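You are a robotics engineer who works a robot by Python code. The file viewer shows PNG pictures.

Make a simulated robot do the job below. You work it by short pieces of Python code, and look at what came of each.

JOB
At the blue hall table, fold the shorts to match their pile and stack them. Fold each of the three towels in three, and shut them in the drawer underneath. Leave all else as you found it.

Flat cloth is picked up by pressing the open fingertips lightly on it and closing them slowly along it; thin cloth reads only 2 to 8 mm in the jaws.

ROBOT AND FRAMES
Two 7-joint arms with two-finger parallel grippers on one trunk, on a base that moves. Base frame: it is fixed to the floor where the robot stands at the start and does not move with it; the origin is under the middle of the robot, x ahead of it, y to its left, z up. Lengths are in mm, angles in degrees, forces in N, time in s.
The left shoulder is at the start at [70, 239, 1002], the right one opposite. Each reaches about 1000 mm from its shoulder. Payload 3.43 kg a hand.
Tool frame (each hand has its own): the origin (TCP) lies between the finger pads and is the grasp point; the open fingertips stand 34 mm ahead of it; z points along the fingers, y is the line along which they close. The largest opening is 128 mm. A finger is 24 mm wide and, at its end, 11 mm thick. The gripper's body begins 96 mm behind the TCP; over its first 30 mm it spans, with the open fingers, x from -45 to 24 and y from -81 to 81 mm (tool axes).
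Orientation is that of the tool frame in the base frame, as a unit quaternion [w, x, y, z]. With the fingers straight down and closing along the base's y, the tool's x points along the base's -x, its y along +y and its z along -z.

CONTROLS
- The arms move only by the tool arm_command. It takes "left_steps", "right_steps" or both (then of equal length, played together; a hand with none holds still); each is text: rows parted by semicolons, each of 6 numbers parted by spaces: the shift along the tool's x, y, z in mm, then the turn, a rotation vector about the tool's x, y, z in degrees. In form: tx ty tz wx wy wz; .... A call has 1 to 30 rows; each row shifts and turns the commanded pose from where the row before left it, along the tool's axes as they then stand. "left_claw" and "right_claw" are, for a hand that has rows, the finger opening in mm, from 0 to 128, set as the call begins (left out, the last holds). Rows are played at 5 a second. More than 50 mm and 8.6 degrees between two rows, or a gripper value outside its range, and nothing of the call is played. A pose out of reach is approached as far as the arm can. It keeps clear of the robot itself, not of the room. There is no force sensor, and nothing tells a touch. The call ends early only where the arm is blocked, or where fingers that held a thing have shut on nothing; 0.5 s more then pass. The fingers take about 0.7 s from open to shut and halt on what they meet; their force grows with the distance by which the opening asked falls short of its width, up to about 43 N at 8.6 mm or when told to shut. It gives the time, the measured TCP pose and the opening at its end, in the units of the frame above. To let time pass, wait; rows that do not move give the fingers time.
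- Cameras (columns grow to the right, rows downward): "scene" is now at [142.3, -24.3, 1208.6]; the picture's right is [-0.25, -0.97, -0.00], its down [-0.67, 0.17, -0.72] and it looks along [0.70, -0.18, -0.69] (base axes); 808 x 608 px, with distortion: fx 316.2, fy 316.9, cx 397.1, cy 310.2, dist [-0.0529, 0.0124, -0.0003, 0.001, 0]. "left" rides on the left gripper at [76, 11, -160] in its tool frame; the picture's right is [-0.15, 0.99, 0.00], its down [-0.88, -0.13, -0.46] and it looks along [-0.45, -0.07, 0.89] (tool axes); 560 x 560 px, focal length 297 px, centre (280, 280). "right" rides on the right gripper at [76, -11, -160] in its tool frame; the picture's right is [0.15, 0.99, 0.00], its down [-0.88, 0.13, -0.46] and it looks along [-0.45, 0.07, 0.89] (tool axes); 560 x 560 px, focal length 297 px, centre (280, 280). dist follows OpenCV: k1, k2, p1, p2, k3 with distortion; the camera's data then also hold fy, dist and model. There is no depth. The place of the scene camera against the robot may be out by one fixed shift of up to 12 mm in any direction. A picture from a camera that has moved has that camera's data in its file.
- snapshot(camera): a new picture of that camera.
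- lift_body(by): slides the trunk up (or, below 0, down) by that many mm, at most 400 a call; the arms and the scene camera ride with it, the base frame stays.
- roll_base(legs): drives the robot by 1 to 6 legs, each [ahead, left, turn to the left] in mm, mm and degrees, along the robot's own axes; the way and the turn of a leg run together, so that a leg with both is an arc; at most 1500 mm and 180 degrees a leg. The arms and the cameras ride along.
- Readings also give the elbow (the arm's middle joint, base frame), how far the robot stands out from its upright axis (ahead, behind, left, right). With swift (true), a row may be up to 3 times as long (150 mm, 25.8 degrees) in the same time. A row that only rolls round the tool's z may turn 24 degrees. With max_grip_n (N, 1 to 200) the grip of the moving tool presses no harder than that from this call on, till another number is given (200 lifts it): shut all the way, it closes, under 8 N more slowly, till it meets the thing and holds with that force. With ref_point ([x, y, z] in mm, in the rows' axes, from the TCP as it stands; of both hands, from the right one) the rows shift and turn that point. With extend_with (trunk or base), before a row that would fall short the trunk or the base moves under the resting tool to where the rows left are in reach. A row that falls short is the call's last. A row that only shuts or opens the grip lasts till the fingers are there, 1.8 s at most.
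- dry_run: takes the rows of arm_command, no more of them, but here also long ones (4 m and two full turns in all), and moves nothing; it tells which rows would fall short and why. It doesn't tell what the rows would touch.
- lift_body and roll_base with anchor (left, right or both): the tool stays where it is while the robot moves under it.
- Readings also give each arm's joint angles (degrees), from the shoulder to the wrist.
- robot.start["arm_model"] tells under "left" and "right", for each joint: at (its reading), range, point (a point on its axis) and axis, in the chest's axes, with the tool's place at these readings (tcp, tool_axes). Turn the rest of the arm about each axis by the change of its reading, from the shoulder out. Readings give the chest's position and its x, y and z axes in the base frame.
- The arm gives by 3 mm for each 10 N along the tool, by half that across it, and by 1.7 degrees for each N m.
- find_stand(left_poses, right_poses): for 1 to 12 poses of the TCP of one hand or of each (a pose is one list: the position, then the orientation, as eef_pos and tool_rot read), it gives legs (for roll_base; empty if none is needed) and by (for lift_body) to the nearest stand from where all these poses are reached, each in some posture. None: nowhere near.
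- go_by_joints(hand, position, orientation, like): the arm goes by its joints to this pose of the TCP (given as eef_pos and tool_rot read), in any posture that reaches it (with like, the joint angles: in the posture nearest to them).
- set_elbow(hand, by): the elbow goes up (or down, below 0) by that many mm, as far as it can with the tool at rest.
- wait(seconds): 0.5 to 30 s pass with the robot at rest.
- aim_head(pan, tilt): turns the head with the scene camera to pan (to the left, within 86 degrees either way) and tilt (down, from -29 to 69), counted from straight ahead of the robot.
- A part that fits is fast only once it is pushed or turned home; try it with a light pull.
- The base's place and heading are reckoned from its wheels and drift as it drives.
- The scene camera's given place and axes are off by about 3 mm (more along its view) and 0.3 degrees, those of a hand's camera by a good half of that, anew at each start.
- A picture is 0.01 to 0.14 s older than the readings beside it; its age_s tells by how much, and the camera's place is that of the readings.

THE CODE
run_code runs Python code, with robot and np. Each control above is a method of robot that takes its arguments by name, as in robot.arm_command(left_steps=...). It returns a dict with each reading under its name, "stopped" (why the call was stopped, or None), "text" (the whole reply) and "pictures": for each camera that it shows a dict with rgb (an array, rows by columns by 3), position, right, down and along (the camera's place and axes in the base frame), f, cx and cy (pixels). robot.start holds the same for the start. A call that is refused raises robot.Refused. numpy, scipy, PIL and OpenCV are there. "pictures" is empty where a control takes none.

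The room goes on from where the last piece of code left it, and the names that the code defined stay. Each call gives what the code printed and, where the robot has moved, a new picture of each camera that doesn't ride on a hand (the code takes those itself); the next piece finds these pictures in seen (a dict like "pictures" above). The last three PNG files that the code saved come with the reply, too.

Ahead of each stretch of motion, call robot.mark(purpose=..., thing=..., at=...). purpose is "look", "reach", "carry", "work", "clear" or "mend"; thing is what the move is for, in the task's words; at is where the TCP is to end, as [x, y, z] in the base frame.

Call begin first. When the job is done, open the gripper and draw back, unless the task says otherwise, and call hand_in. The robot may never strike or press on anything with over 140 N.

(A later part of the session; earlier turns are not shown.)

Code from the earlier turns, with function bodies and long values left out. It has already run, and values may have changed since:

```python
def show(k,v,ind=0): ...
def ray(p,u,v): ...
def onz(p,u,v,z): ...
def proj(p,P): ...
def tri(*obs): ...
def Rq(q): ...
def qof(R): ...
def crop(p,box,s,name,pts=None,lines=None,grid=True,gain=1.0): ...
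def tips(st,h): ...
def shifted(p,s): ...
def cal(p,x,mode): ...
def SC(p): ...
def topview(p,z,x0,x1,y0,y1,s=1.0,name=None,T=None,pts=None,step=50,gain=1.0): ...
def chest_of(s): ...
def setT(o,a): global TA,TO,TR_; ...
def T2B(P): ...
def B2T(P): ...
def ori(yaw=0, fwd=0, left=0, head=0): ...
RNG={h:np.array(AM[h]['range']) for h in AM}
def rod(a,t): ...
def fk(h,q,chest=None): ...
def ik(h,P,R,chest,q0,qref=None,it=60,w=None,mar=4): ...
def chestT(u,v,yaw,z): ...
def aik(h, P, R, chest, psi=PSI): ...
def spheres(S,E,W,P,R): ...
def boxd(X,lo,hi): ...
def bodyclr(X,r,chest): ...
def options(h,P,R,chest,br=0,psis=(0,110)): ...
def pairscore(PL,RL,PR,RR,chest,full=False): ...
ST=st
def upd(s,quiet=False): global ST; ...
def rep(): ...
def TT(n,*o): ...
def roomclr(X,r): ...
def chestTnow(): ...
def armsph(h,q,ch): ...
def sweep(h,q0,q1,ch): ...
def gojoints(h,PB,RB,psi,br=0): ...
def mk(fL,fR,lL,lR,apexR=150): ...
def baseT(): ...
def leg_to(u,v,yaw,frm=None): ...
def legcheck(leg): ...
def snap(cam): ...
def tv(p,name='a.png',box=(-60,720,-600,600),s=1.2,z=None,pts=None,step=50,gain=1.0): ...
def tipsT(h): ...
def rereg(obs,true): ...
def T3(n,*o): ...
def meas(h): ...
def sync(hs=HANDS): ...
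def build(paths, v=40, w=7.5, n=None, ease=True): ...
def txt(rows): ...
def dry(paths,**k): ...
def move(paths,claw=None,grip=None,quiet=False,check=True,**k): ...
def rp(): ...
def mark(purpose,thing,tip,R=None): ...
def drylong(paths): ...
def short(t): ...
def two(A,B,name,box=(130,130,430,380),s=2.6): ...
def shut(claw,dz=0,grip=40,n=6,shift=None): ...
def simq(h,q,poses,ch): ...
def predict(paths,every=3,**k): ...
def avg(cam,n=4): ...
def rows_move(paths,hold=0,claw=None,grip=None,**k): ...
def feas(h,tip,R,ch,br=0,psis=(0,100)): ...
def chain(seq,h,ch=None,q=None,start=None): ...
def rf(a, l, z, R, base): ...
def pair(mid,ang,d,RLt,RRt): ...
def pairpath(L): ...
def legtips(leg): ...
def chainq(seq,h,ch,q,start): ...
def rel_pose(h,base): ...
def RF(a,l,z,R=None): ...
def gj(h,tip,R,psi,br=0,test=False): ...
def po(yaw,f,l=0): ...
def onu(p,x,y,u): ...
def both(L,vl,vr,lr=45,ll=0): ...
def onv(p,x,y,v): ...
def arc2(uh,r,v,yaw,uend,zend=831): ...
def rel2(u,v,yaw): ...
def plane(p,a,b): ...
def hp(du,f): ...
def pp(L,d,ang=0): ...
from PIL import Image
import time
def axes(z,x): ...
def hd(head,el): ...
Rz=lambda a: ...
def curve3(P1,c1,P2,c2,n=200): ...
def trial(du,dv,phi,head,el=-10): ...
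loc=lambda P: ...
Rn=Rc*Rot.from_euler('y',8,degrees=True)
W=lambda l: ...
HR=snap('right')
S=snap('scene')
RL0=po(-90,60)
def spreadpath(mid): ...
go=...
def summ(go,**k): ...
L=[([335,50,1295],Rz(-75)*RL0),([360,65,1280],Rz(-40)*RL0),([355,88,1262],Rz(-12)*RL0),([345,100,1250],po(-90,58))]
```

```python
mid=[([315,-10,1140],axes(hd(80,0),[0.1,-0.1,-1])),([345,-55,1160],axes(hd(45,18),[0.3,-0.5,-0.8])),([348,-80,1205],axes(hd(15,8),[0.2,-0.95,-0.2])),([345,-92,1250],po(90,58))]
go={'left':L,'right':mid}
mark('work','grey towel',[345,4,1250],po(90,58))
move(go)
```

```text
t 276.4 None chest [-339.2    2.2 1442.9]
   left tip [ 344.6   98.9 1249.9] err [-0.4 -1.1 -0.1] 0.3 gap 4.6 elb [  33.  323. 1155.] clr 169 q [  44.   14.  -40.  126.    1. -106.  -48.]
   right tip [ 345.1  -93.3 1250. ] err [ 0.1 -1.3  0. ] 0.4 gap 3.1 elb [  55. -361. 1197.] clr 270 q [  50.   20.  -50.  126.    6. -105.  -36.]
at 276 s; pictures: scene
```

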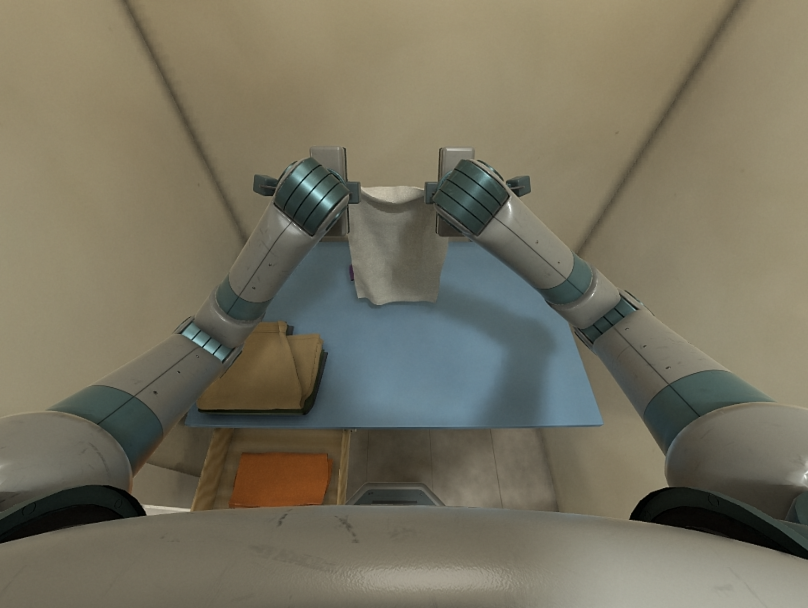

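```python
time.sleep(1.0)
S=snap('scene');HL=snap('left');HR=snap('right')
crop(S,(300,130,500,330),5,'s.png',gain=1.2)
two(HL,HR,'h.png',box=(0,100,560,400),s=1.5)
```

```text
at 279 s; pictures: s.png, h.png
```

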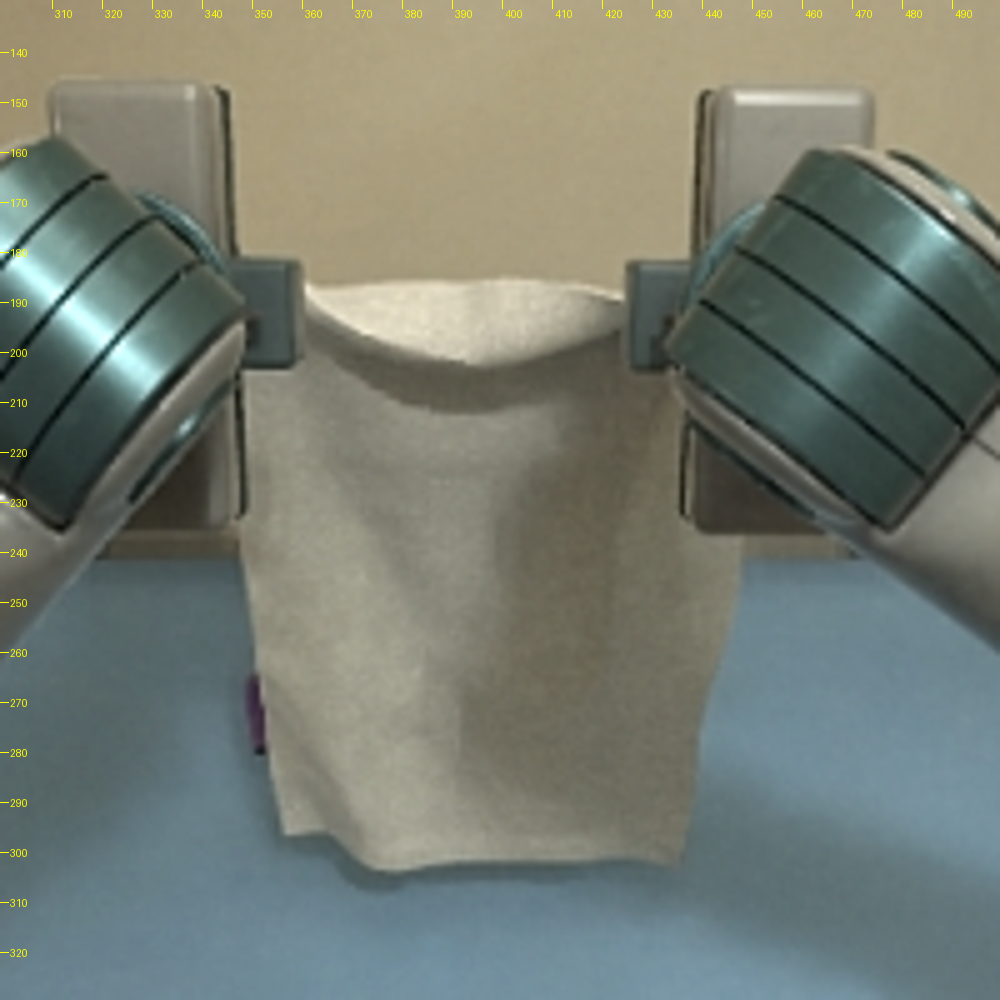

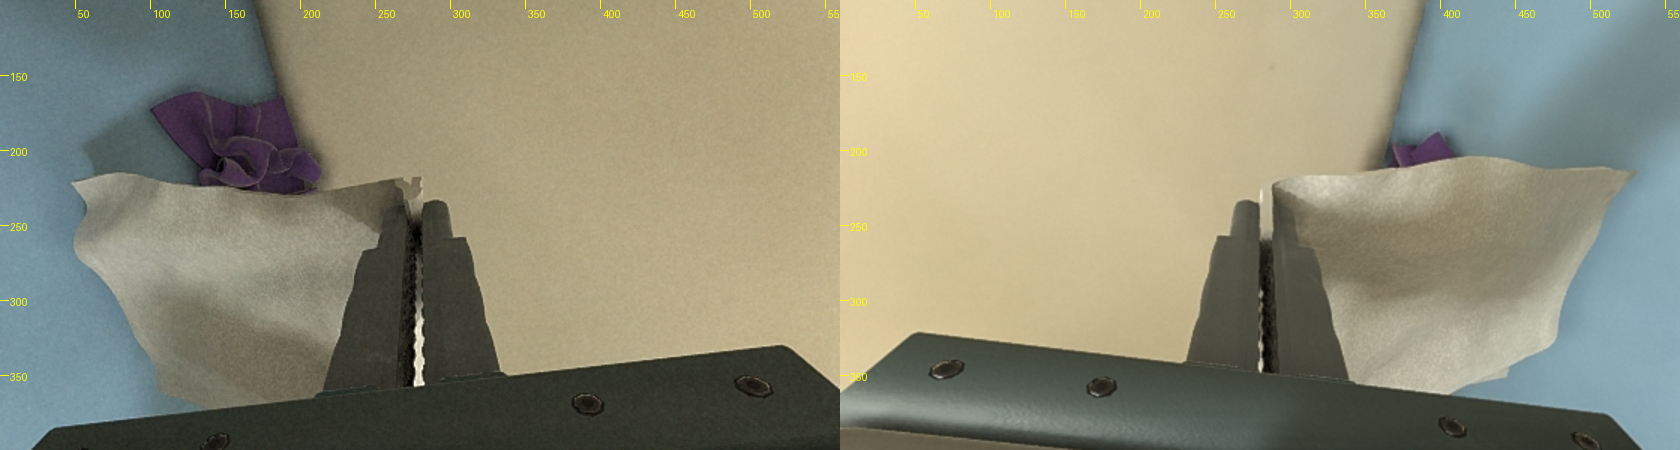

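```python
S=snap('scene');HL=snap('left');HR=snap('right')
crop(S,(340,270,450,315),10,'s.png',gain=1.2)
a=crop(HL,(20,190,120,290),6,'x.png');b=crop(HR,(460,190,560,290),6,'x.png');I=Image.new('RGB',(1200,600));I.paste(a,(0,0));I.paste(b,(600,0));I.save('x.png')
D=T3('left corner',(S,356,296),(HL,47,220));C=T3('right corner',(S,435.5,302),(HR,529,213))
print(np.linalg.norm(C-D))
```

```text
left corner [341.2 114.4 897.8] [2.8, 2.8]
right corner [ 332.3 -120.   883.2] [0.7, 0.7]
234.98906285920714
at 279 s; pictures: s.png, x.png
```

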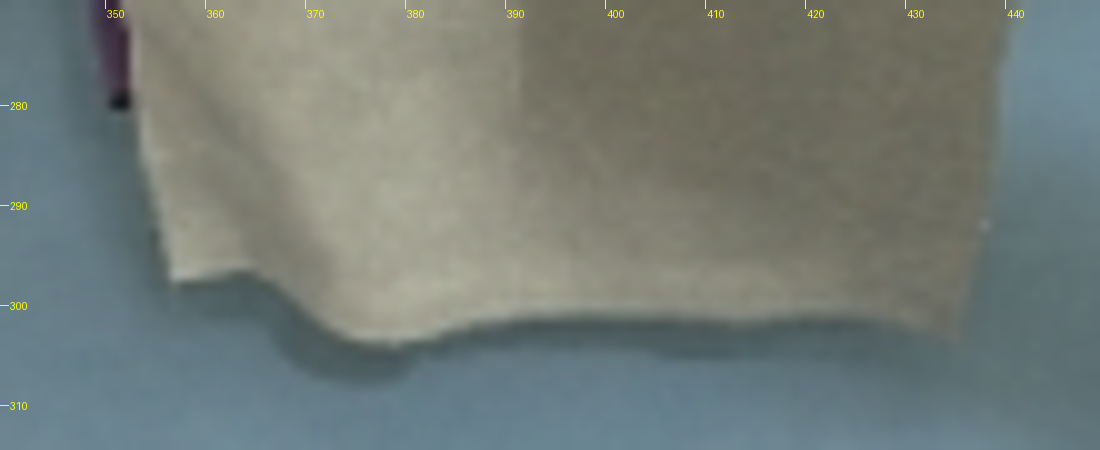

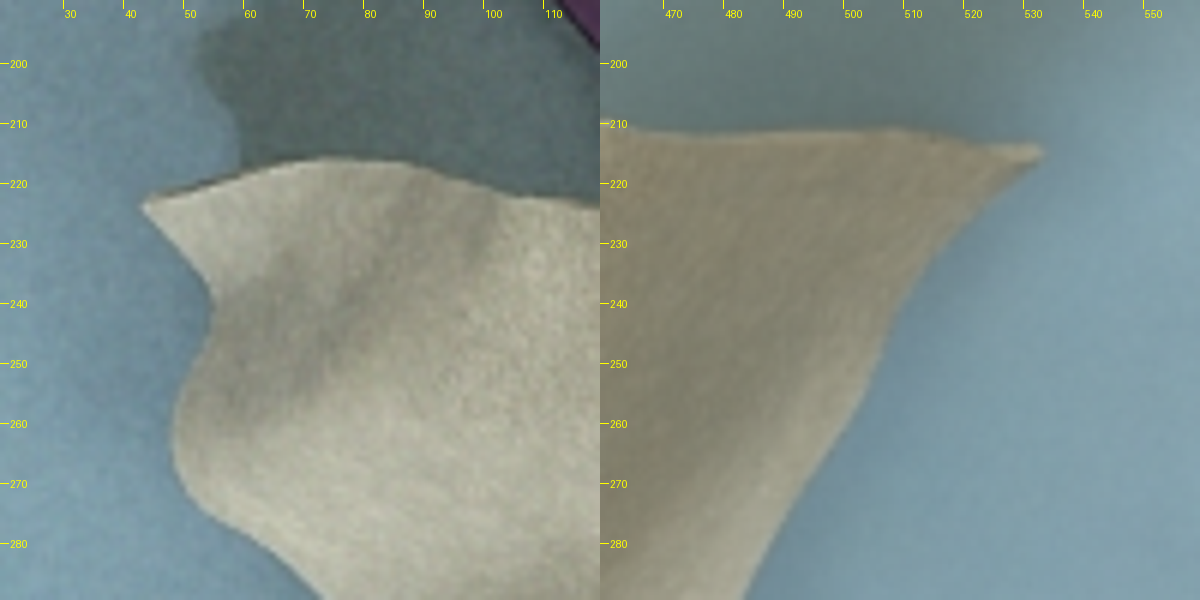

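```python
def both2(L,vl,vr,lr=0,ll=0):
    # L: (u,z,pitch,du,dz): left gets +du,+dz, right the opposite
    return {'left':[([u+a,vl,z+b],po(-90,f,ll)) for u,z,f,a,b in L],'right':[([u-a,vr,z-b],po(90,f,lr)) for u,z,f,a,b in L]}
go=both2([(360,1205,58,0,-5),(350,1165,56,0,-6),(305,1138,54,1,-6),(205,1058,48,2,-5),(120,985,42,3,-4),(62,935,36,3,-4)],101,-97)
summ(go,v=30)
```

```text
left 17 q [  3.  24. -57. 134. -16. -96. -33.] elb [-235.  388. 1040.] clr 112 27 mar [ 69.  37.  90.  10. 148.  12. 125.] dq 5.0 e 0
   right 17 q [  13.   28.  -69.  135.  -12. -101.  -21.] elb [-175. -414. 1065.] clr 115 40 mar [ 79.  44.  78.   8. 152.  12. 136.] dq 4.0 e 0
   dist [194, 197, 198, 198, 198, 198, 198, 198, 198, 198, 198, 198, 198, 198, 198, 198, 198]
at 279 s; pictures: none, as the robot has not moved
```

```python
mark('work','grey towel',[62,2,935],po(90,36))
move(go,v=30)
S=avg('scene',3);HL=snap('left');HR=snap('right')
tv(S,'t.png',box=(-20,460,-240,240),s=2,z=802,step=20,gain=1.2)
two(HL,HR,'h.png',box=(0,60,560,400),s=1.5)
```

```text
t 283.4 None chest [-342.1    2.2 1443.4]
   left tip [ 64.2  99.5 931.4] err [-0.8 -1.5  0.4] 0.2 gap 4.6 elb [-241.  384. 1040.] clr 118 q [  2.  23. -56. 134. -16. -96. -34.]
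   right tip [ 59.  -98.8 938.9] err [ 0.  -1.8 -0.1] 0.3 gap 3.1 elb [-177. -414. 1065.] clr 115 q [  13.   28.  -69.  135.  -13. -101.  -21.]
at 283 s; pictures: scene, t.png, h.png
```

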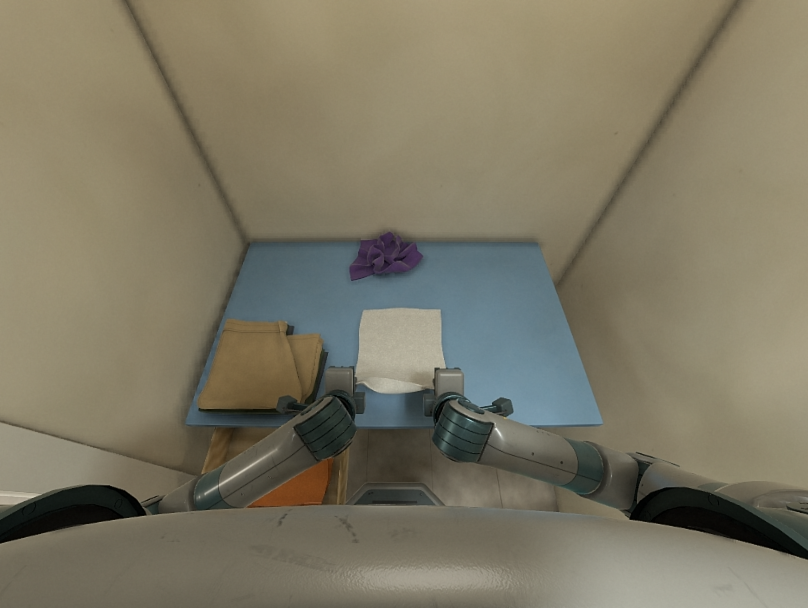

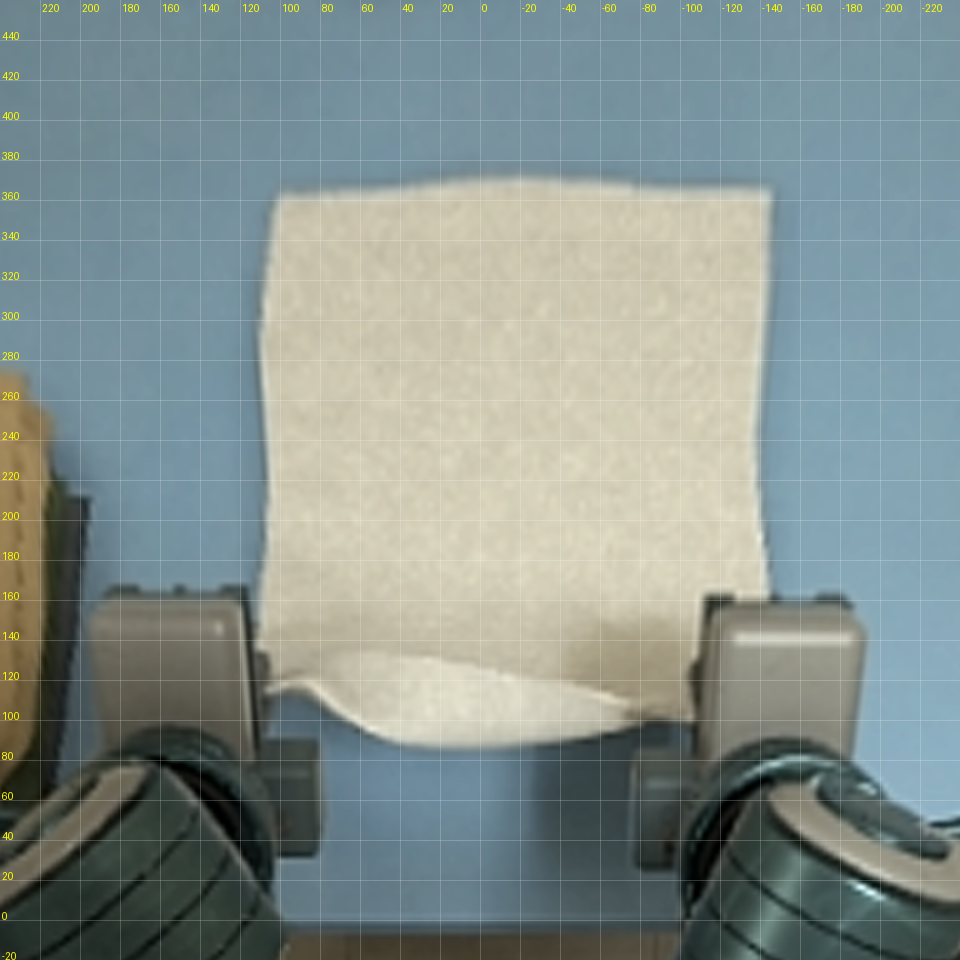

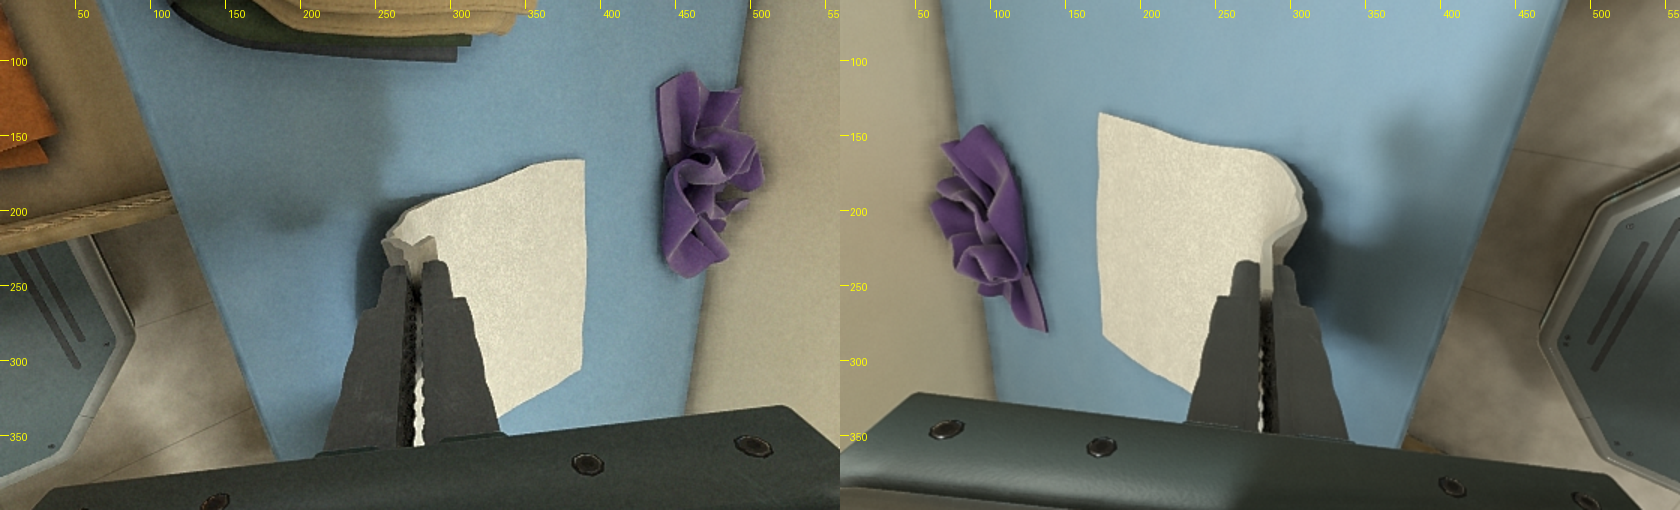

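```python
HL=avg('left',3);HR=avg('right',3)
a=crop(HL,(235,150,405,260),5,'x.png');b=crop(HR,(155,120,325,250),5,'x.png');I=Image.new('RGB',(1700,650));I.paste(a,(0,0));I.paste(b,(850,0));I.save('x.png')
print('L far',B2T(onz(HL,390,166,802)).round(),B2T(onz(HL,387,305,802)).round())
print('R far',B2T(onz(HR,172.5,134.5,802)).round(),B2T(onz(HR,175,282,802)).round())
for x,y in[(360,167),(330,178),(300,188),(280,194),(268,200)]:print('L',B2T(onz(HL,x,y,802)).round())
for x,y in[(200,144),(235,156),(270,160),(290,165)]:print('R',B2T(onz(HR,x,y,802)).round())
for x,y in[(297,171),(306,185),(310,203),(303,218)]:print('R',onv(HR,x,y,-128).round(),onv(HR,x,y,-118).round())
```

```text
L far [363. 102. 802.] [ 363. -144.  802.]
R far [ 362. -144.  802.] [361. 101. 802.]
L [298. 113. 802.]
L [240. 110. 802.]
L [190. 108. 802.]
L [159. 108. 802.]
L [142. 106. 802.]
R [ 302. -140.  802.]
R [ 236. -135.  802.]
R [ 180. -140.  802.]
R [ 151. -140.  802.]
R [ 175. -128.  747.] [ 223. -118.  670.]
R [ 109. -128.  831.] [ 143. -118.  772.]
R [  63. -128.  901.] [  87. -118.  858.]
R [  42. -128.  944.] [  62. -118.  910.]
at 283 s; pictures: x.png
```

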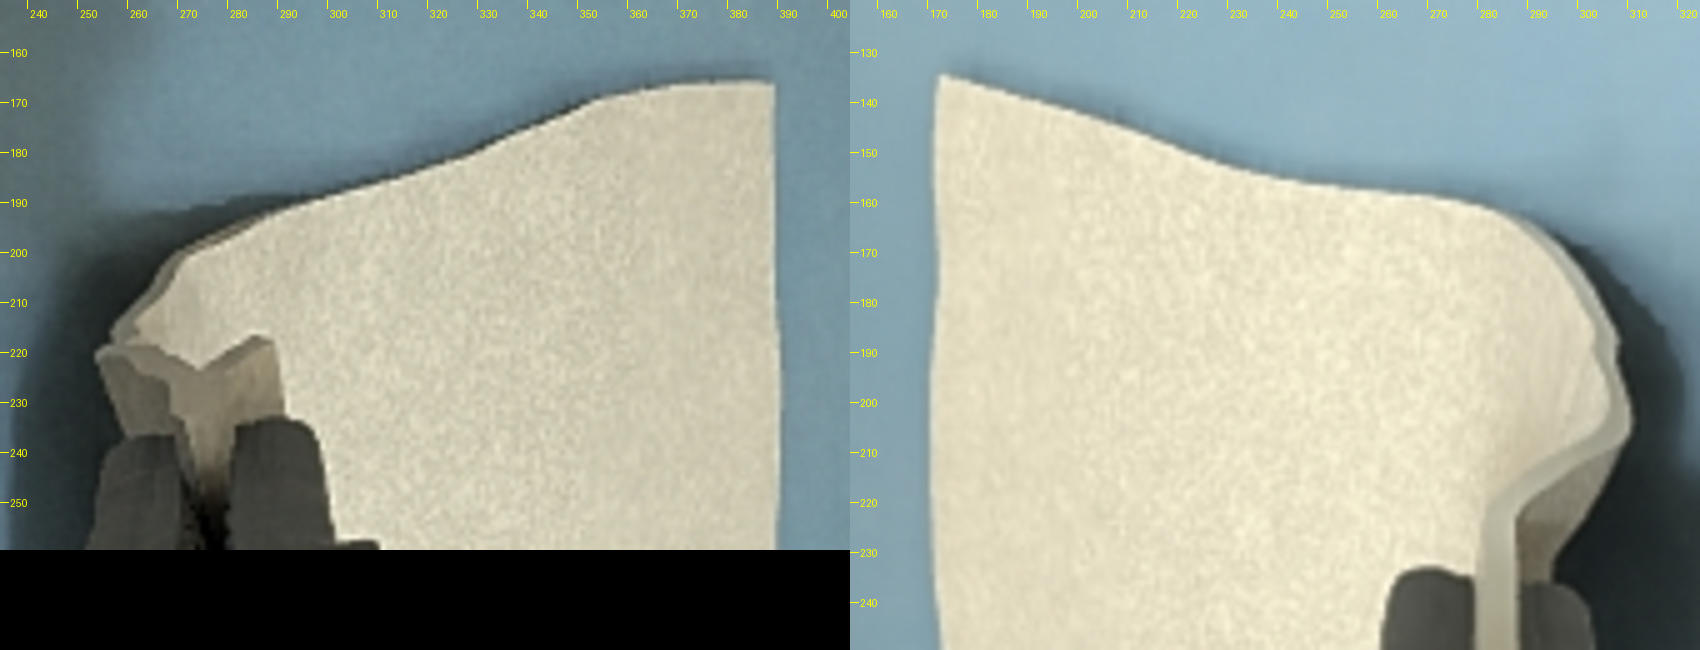

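```python
def both3(L):
    return {'left':[([u+a,vl,z+b],po(-90,f)) for u,z,f,a,b,vl,vr in L],'right':[([u-a,vr,z-b],po(90,f)) for u,z,f,a,b,vl,vr in L]}
F1=[(68,910,27,1,-4,95,-105),(92,890,13,-2,-4,90,-112),(131,863,-4,-4,-2,87,-116),(165,826,-17,-5,0,86,-117)]
REL=[(197,824,-17,-5,0,86,-117),(232,833,-14,-5,0,86,-118),(335,890,-4,0,0,85,-126)]
summ(both3(F1),v=25)
summ(both3(F1+REL+[(344,798,-4,0,0,85,-127)]))
o=build(both3(F1+REL+[(344,798,-4,0,0,85,-127)]));print(short(robot.dry_run(**{h+'_steps':txt(o[h][0]) for h in o})['text']))
```

```text
left 9 q [  29.    6.  -38.   76.   32. -110.  -53.] elb [ -47.  267. 1081.] clr 121 39 mar [ 69.  29.  93.  13. 132.   4. 119.] dq 11.0 e 0
   right 9 q [  35.   15.  -51.   76.   47. -102.  -48.] elb [ -17. -325. 1113.] clr 120 56 mar [ 80.  38.  80.  11. 117.  12. 124.] dq 11.0 e 0
   dist [199, 200, 201, 202, 202, 203, 203, 203, 203]
   left 16 q [ 49.  -4. -38.  29.  28. -78. -68.] elb [  64.  191. 1184.] clr 121 39 mar [ 69.  19.  93.  13. 132.   4. 104.] dq 14.0 e 0
   right 16 q [ 50.   4. -51.  35.  42. -78. -66.] elb [  65. -239. 1182.] clr 120 56 mar [ 80.  27.  80.  11. 117.  12. 106.] dq 15.0 e 0
   dist [199, 200, 201, 202, 202, 203, 203, 203, 203, 204, 206, 209, 210, 211, 211, 212]
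every row is in reach
at 283 s; pictures: scene
```

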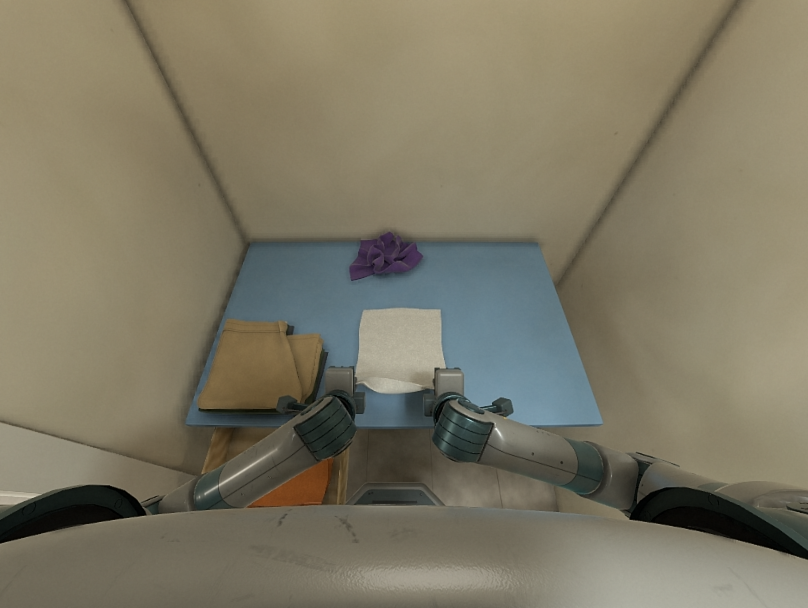

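```python
mark('work','grey towel',[165,-15,826],po(90,-17))
move(both3(F1),v=22,w=6.5)
S=avg('scene',3);HL=avg('left',2);HR=avg('right',2)
tv(S,'t.png',box=(-20,460,-240,240),s=2,z=806,step=20,gain=1.2)
two(HL,HR,'h.png',box=(100,120,460,380),s=2.3)
```

```text
t 286.4 None chest [-339.4    2.  1443.1]
   left tip [159.3  85.  826.4] err [-0.7 -1.   0.4] 0.4 gap 4.6 elb [ -43.  277. 1083.] clr 183 q [  29.    8.  -40.   77.   35. -109.  -51.]
   right tip [ 170.5 -119.1  826.3] err [ 0.5 -2.1  0.3] 0.2 gap 3.1 elb [ -19. -329. 1111.] clr 201 q [  35.   16.  -51.   77.   47. -103.  -47.]
at 286 s; pictures: scene, t.png, h.png
```

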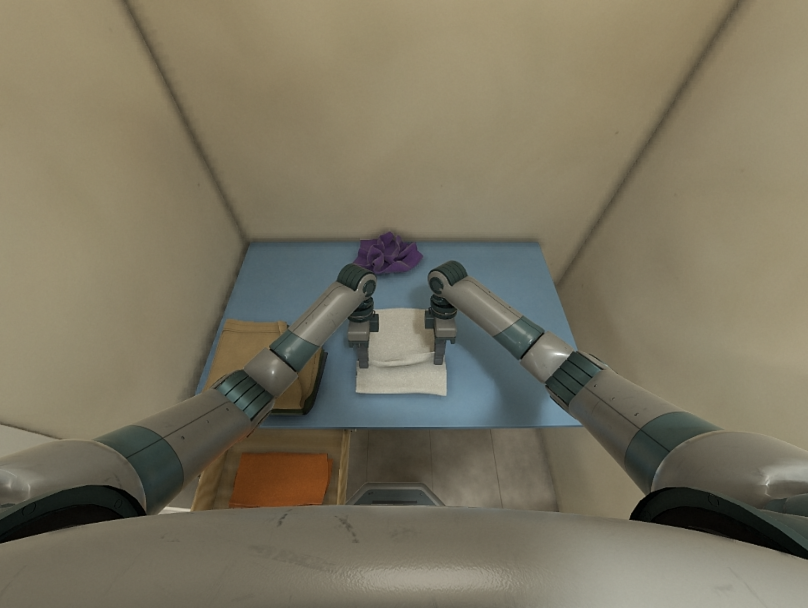

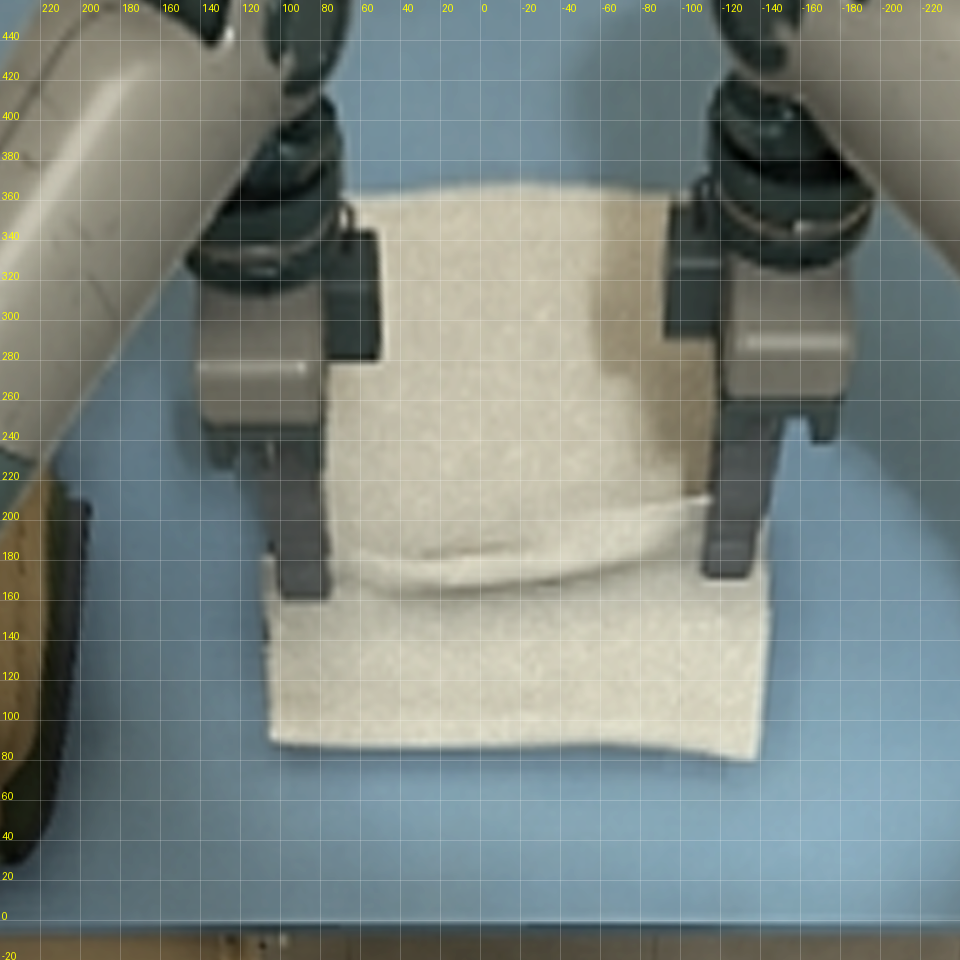

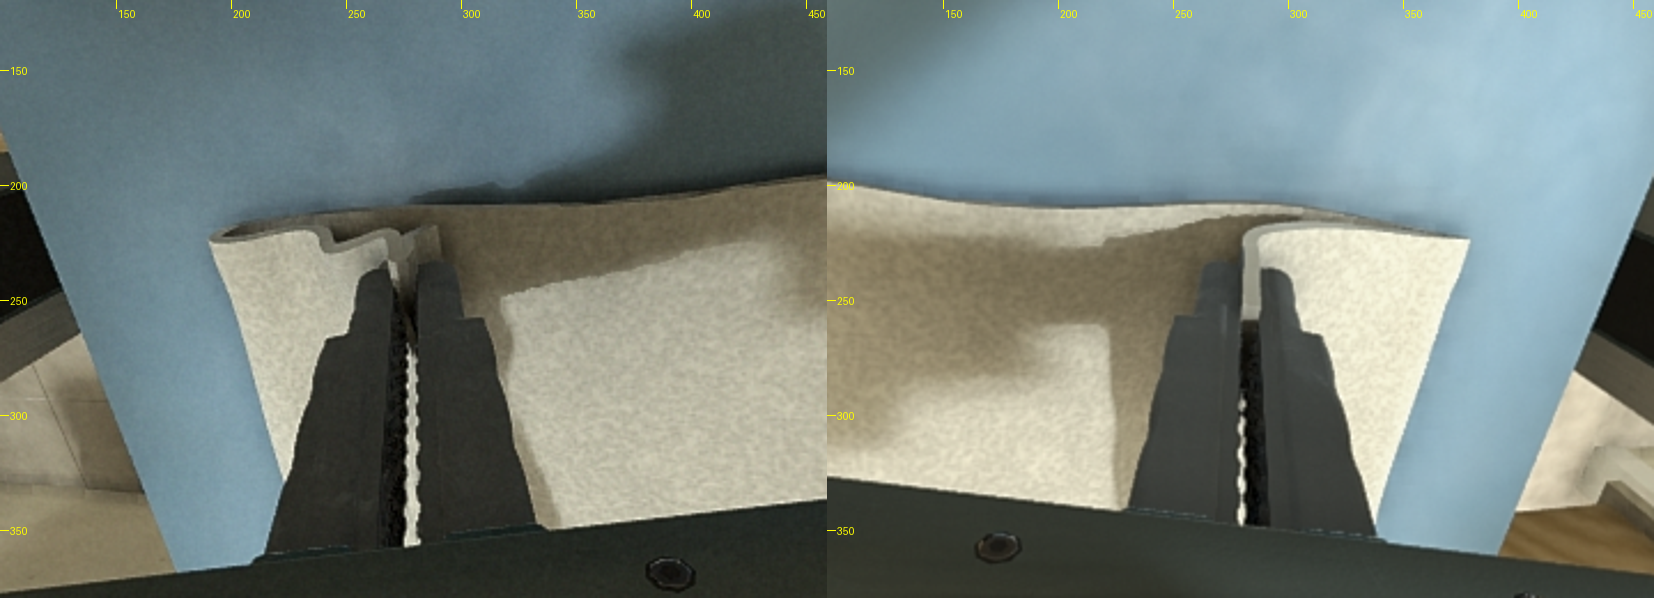

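```python
mark('clear','grey towel',[335,-15,885],po(90,-4))
REL=[(197,824,-17,-5,0,86,-117),(232,833,-14,-5,0,86,-118),(335,885,-4,0,0,85,-126)]
rows_move(both3(REL),hold=2,claw={'left':26,'right':26},v=28)
S=avg('scene',3);HL=avg('left',2);HR=avg('right',2)
tv(S,'t.png',box=(-20,460,-240,240),s=2,z=806,step=20,gain=1.2)
two(HL,HR,'h.png',box=(0,100,560,380),s=1.6)
```

```text
t 289.3 None chest [-338.     2.  1443.1]
   left tip [335.3  84.5 884.5] err [ 0.3 -0.5 -0.5] 0.5 gap 25.7 elb [  52.  244. 1165.] clr 249 q [ 46.   3. -40.  57.  32. -97. -59.]
   right tip [ 336.  -127.7  884.7] err [ 1.  -1.7 -0.3] 0.2 gap 26.2 elb [  58. -296. 1179.] clr 259 q [ 49.  11. -50.  60.  43. -94. -56.]
at 289 s; pictures: scene, t.png, h.png
```

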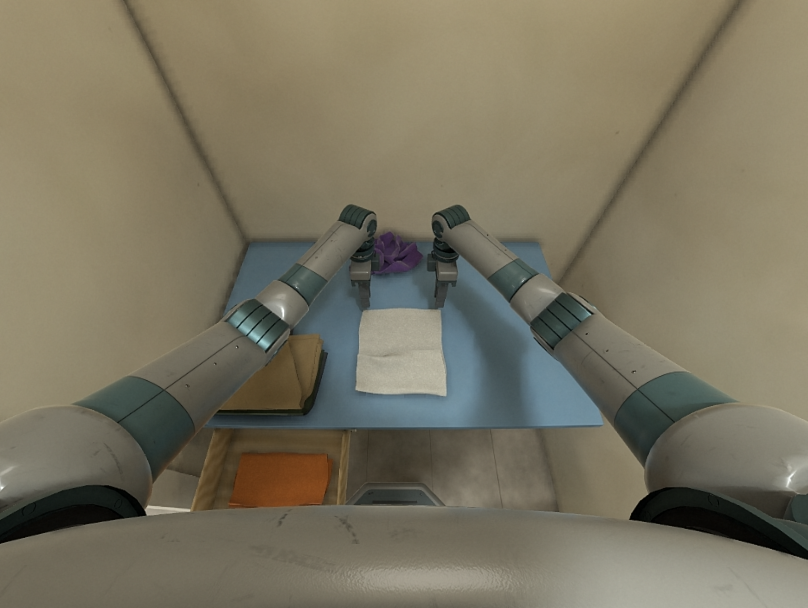

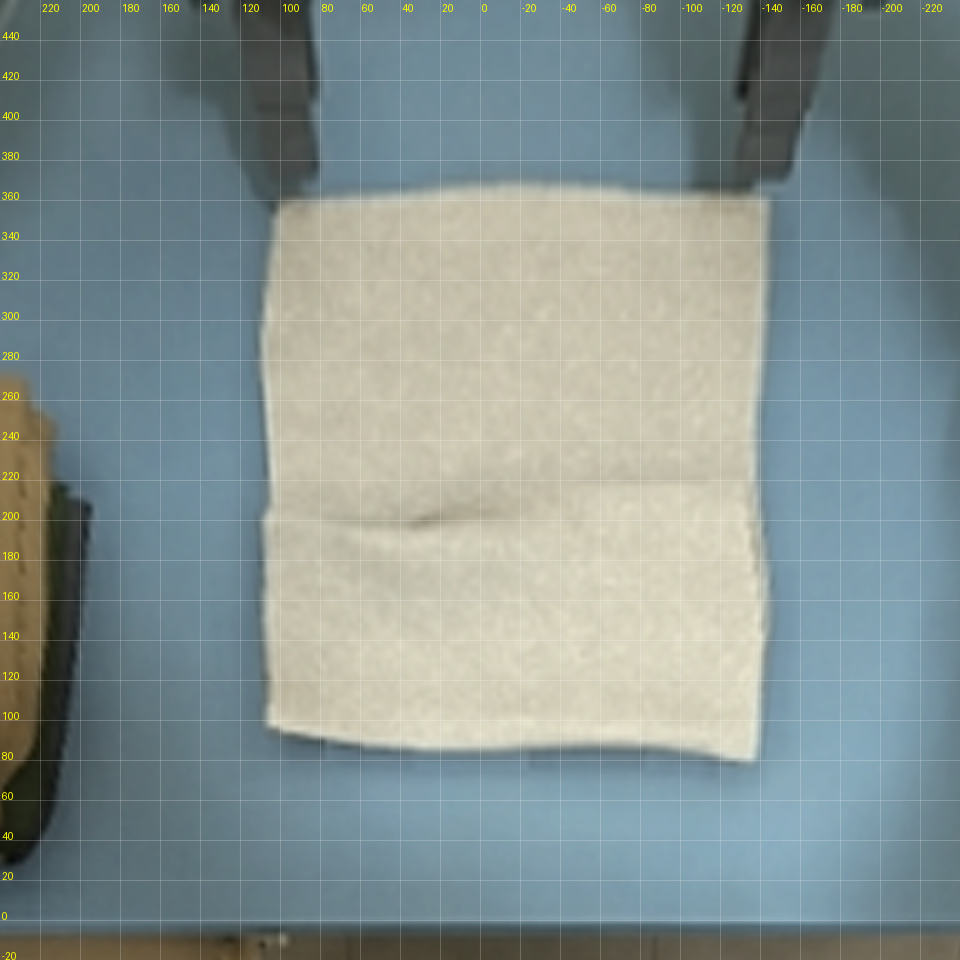

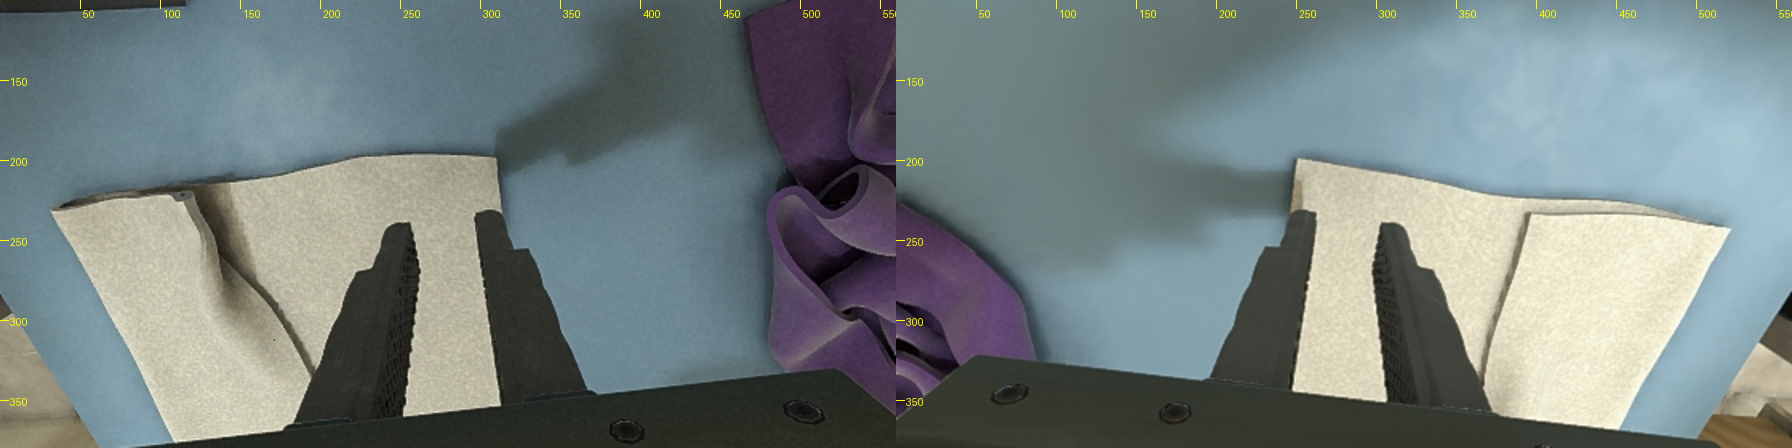

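```python
HL=avg('left',5)
crop(HL,(20,190,220,350),6,'hl.png',gain=1.0)
crop(S,(350,330,420,400),12,'s.png',gain=1.0)
for x,y in[(33,231),(115,221),(120,225),(138,262),(175,300)]:print(B2T(onz(HL,x,y,808)).round())
```

```text
[ 79. 105. 808.]
[170. 105. 808.]
[173. 100. 808.]
[177.  60. 808.]
[202.  12. 808.]
at 289 s; pictures: hl.png, s.png
```

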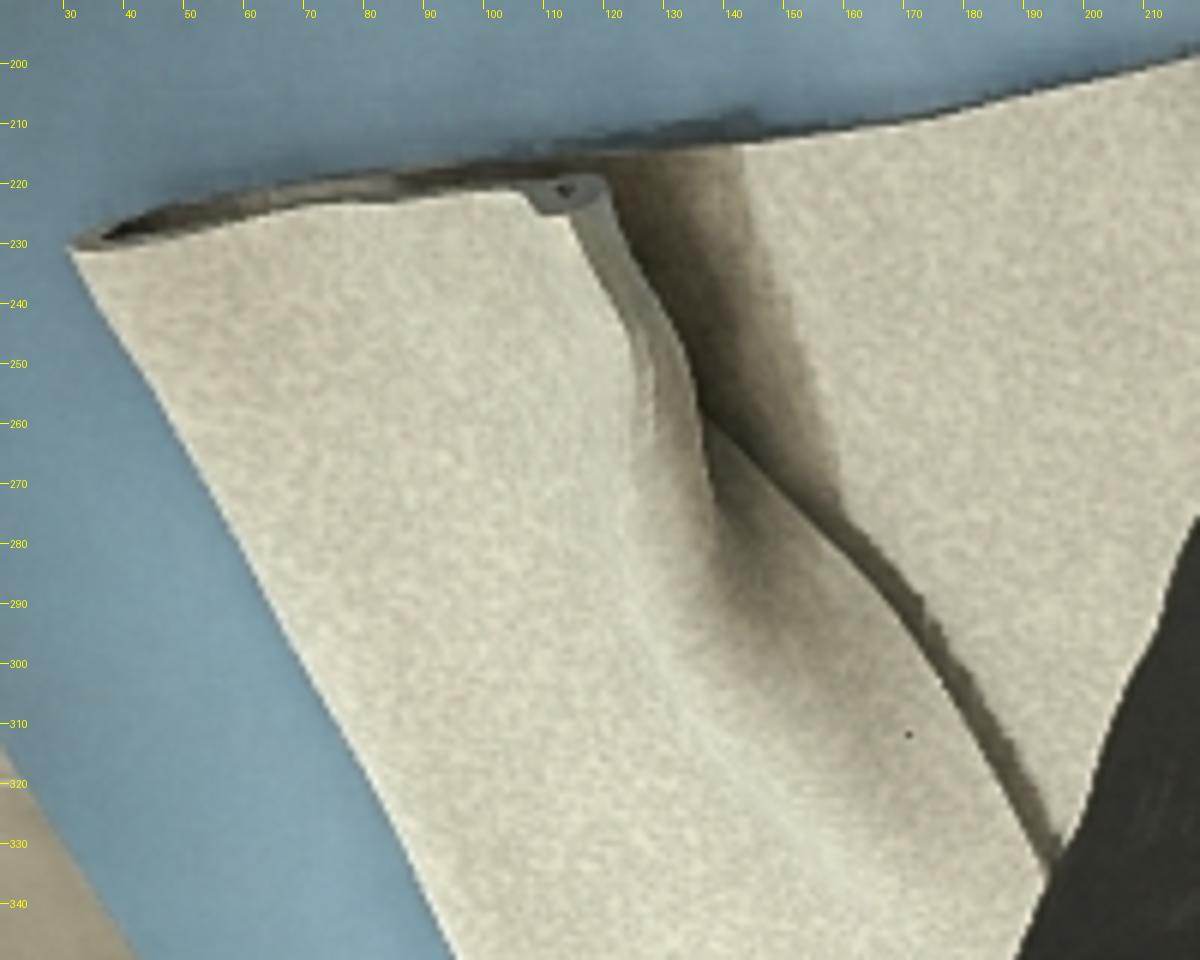

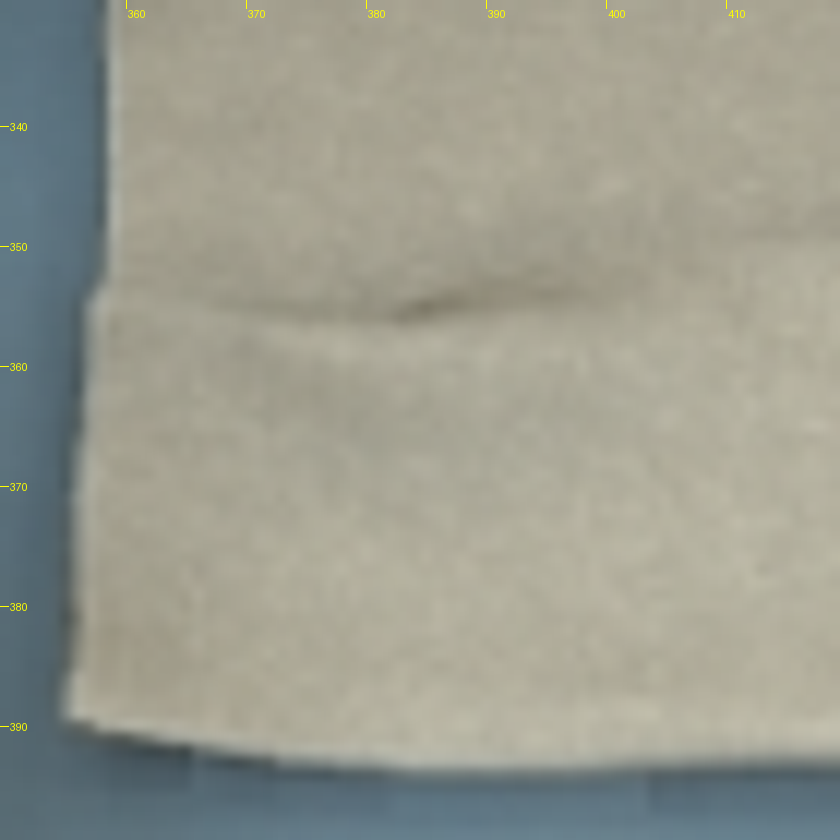

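```python
HLa=HL
mark('mend','grey towel',[186,88,826],po(-90,0))
move({'left':[([230,87,878],po(-90,-2)),([188,88,858],po(-90,0))]})
HL=avg('left',4)
crop(HL,(150,170,370,340),5,'hl.png',gain=1.0)
tv(HL,'t.png',box=(60,280,0,140),s=5,z=830,step=10)
```

```text
t 290.8 None chest [-338.7    2.2 1443.1]
   left tip [187.4  87.8 857.7] err [-0.6 -0.2 -0.3] 0.3 gap 25.7 elb [ -64.  311. 1075.] clr 179 q [  26.   12.  -43.   93.   27. -104.  -45.]
   right tip [ 336.1 -127.7  884.3] err [ 1.1 -1.7 -0.7] 0.2 gap 26.2 elb [  59. -295. 1179.] clr 259 q [ 49.  11. -50.  60.  43. -94. -56.]
at 291 s; pictures: scene, hl.png, t.png
```

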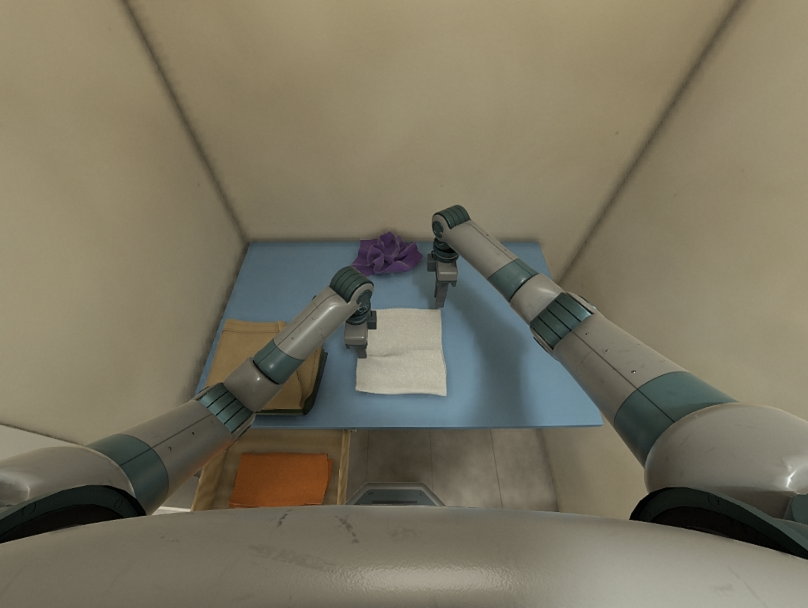

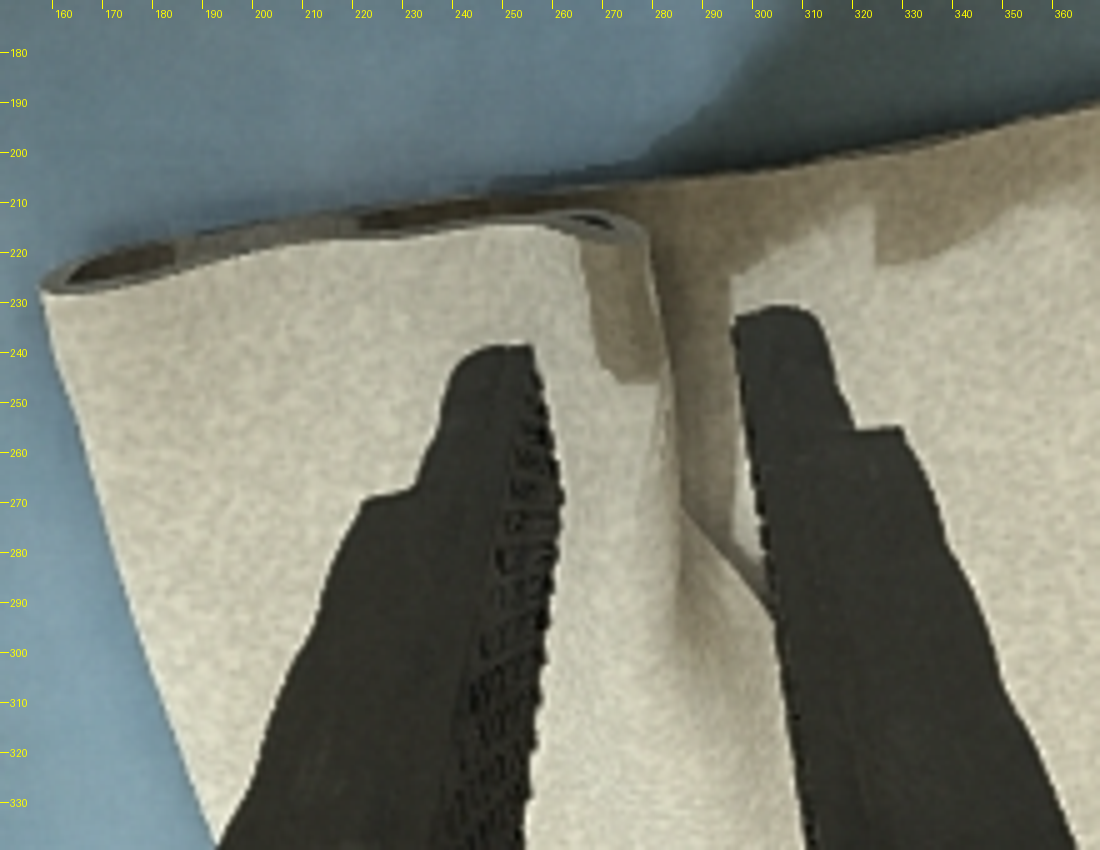

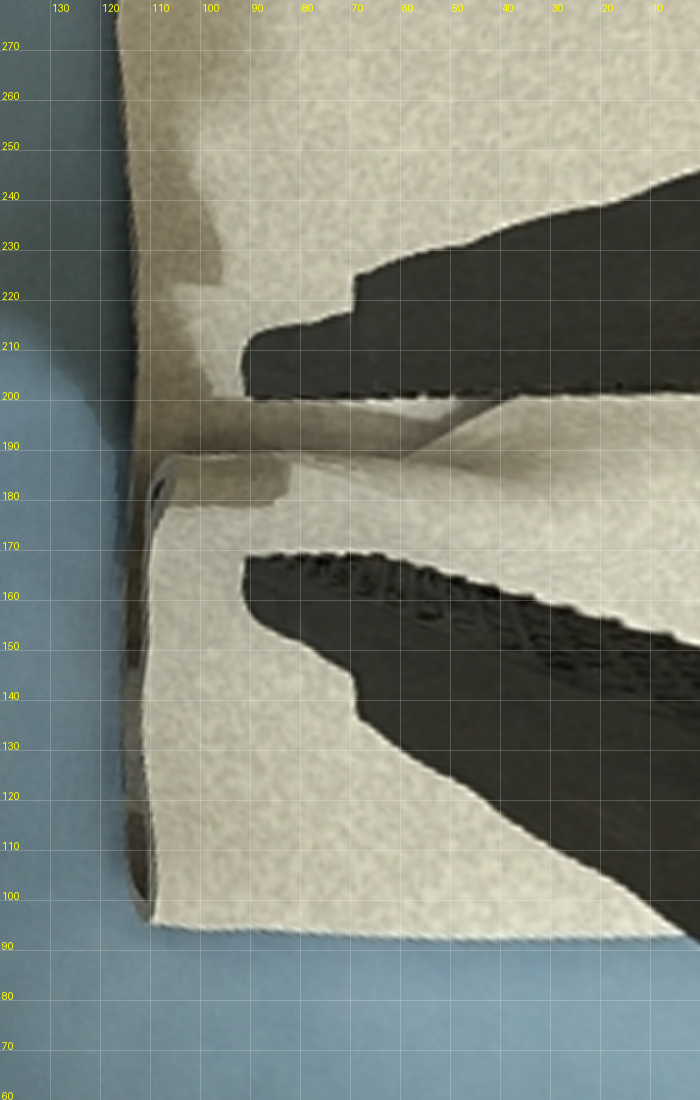

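```python
T3('hole',(HLa,113.5,221),(HL,268,213.5))
T3('crest',(HLa,111,225),(HL,273,219))
T3('crease',(HLa,31.5,231),(HL,158,227))
T3('far side',(HLa,120,220),(HL,278,216))
E=curve3(HL,[(288,274),(295,281),(302,289)],HLa,[(137,259),(160,281),(175,300),(195,335)])
```

```text
hole [181.  108.3 826.1] [0.3, 0.3]
crest [184.9 106.9 837. ] [0.8, 0.8]
crease [ 92.1 108.5 821.9] [0.2, 0.2]
far side [188.6 107.4 828.2] [1.8, 1.8]
(288, 274) [151. 273.] [189.  48. 811.] [0.1, 0.1]
(295, 281) [158. 279.] [194.  41. 813.] [0.0, 0.0]
(302, 289) [164. 286.] [200.  33. 815.] [0.1, 0.1]
at 291 s; pictures: none, as the robot has not moved
```

```python
move({'left':[([182,90,825],po(-90,0))]},v=20)
shut({'left':0},dz=0,grip=15,n=4)
H1=snap('left')
move({'left':[([186,90,846],po(-90,12)),([196,90,858],po(-90,35))]},v=15)
HL=avg('left',3);S=avg('scene',3);HR=avg('right',3)
two(H1,HL,'h.png',box=(150,150,380,330),s=3.6)
crop(S,(335,320,425,400),10,'s.png',gain=1.1)
crop(HR,(280,180,560,400),4,'hr.png')
```

```text
t 291.9 None chest [-339.1    2.2 1443.1]
   left tip [181.5  89.9 825.1] err [-0.5 -0.1  0.1] 0.4 gap 25.7 elb [ -75.  312. 1070.] clr 177 q [  25.   12.  -44.   90.   26. -100.  -46.]
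   right tip [ 335.6 -127.6  884.5] err [ 0.6 -1.6 -0.5] 0.2 gap 26.2 elb [  58. -296. 1179.] clr 259 q [ 49.  11. -50.  60.  43. -94. -56.]
t 294.0 None chest [-339.     2.2 1443.1]
   left tip [181.2  89.8 825. ] err [-0.8 -0.2  0. ] 0.4 gap 4.2 elb [ -76.  312. 1069.] clr 177 q [  25.   12.  -44.   90.   26. -100.  -46.]
   right tip [ 335.7 -127.5  884.5] err [ 0.7 -1.5 -0.5] 0.2 gap 26.2 elb [  59. -295. 1179.] clr 259 q [ 49.  11. -50.  60.  43. -94. -56.]
t 295.8 None chest [-339.4    2.4 1443.9]
   left tip [195.5  89.6 858.2] err [-0.5 -0.4  0.2] 0.3 gap 4.1 elb [-163.  359. 1047.] clr 133 q [ 13.  19. -52. 109.  -6. -81. -35.]
   right tip [ 335.9 -127.5  884.4] err [ 0.9 -1.5 -0.6] 0.2 gap 26.2 elb [  59. -295. 1180.] clr 258 q [ 49.  11. -50.  60.  43. -94. -56.]
at 296 s; pictures: scene, h.png, s.png, hr.png
```

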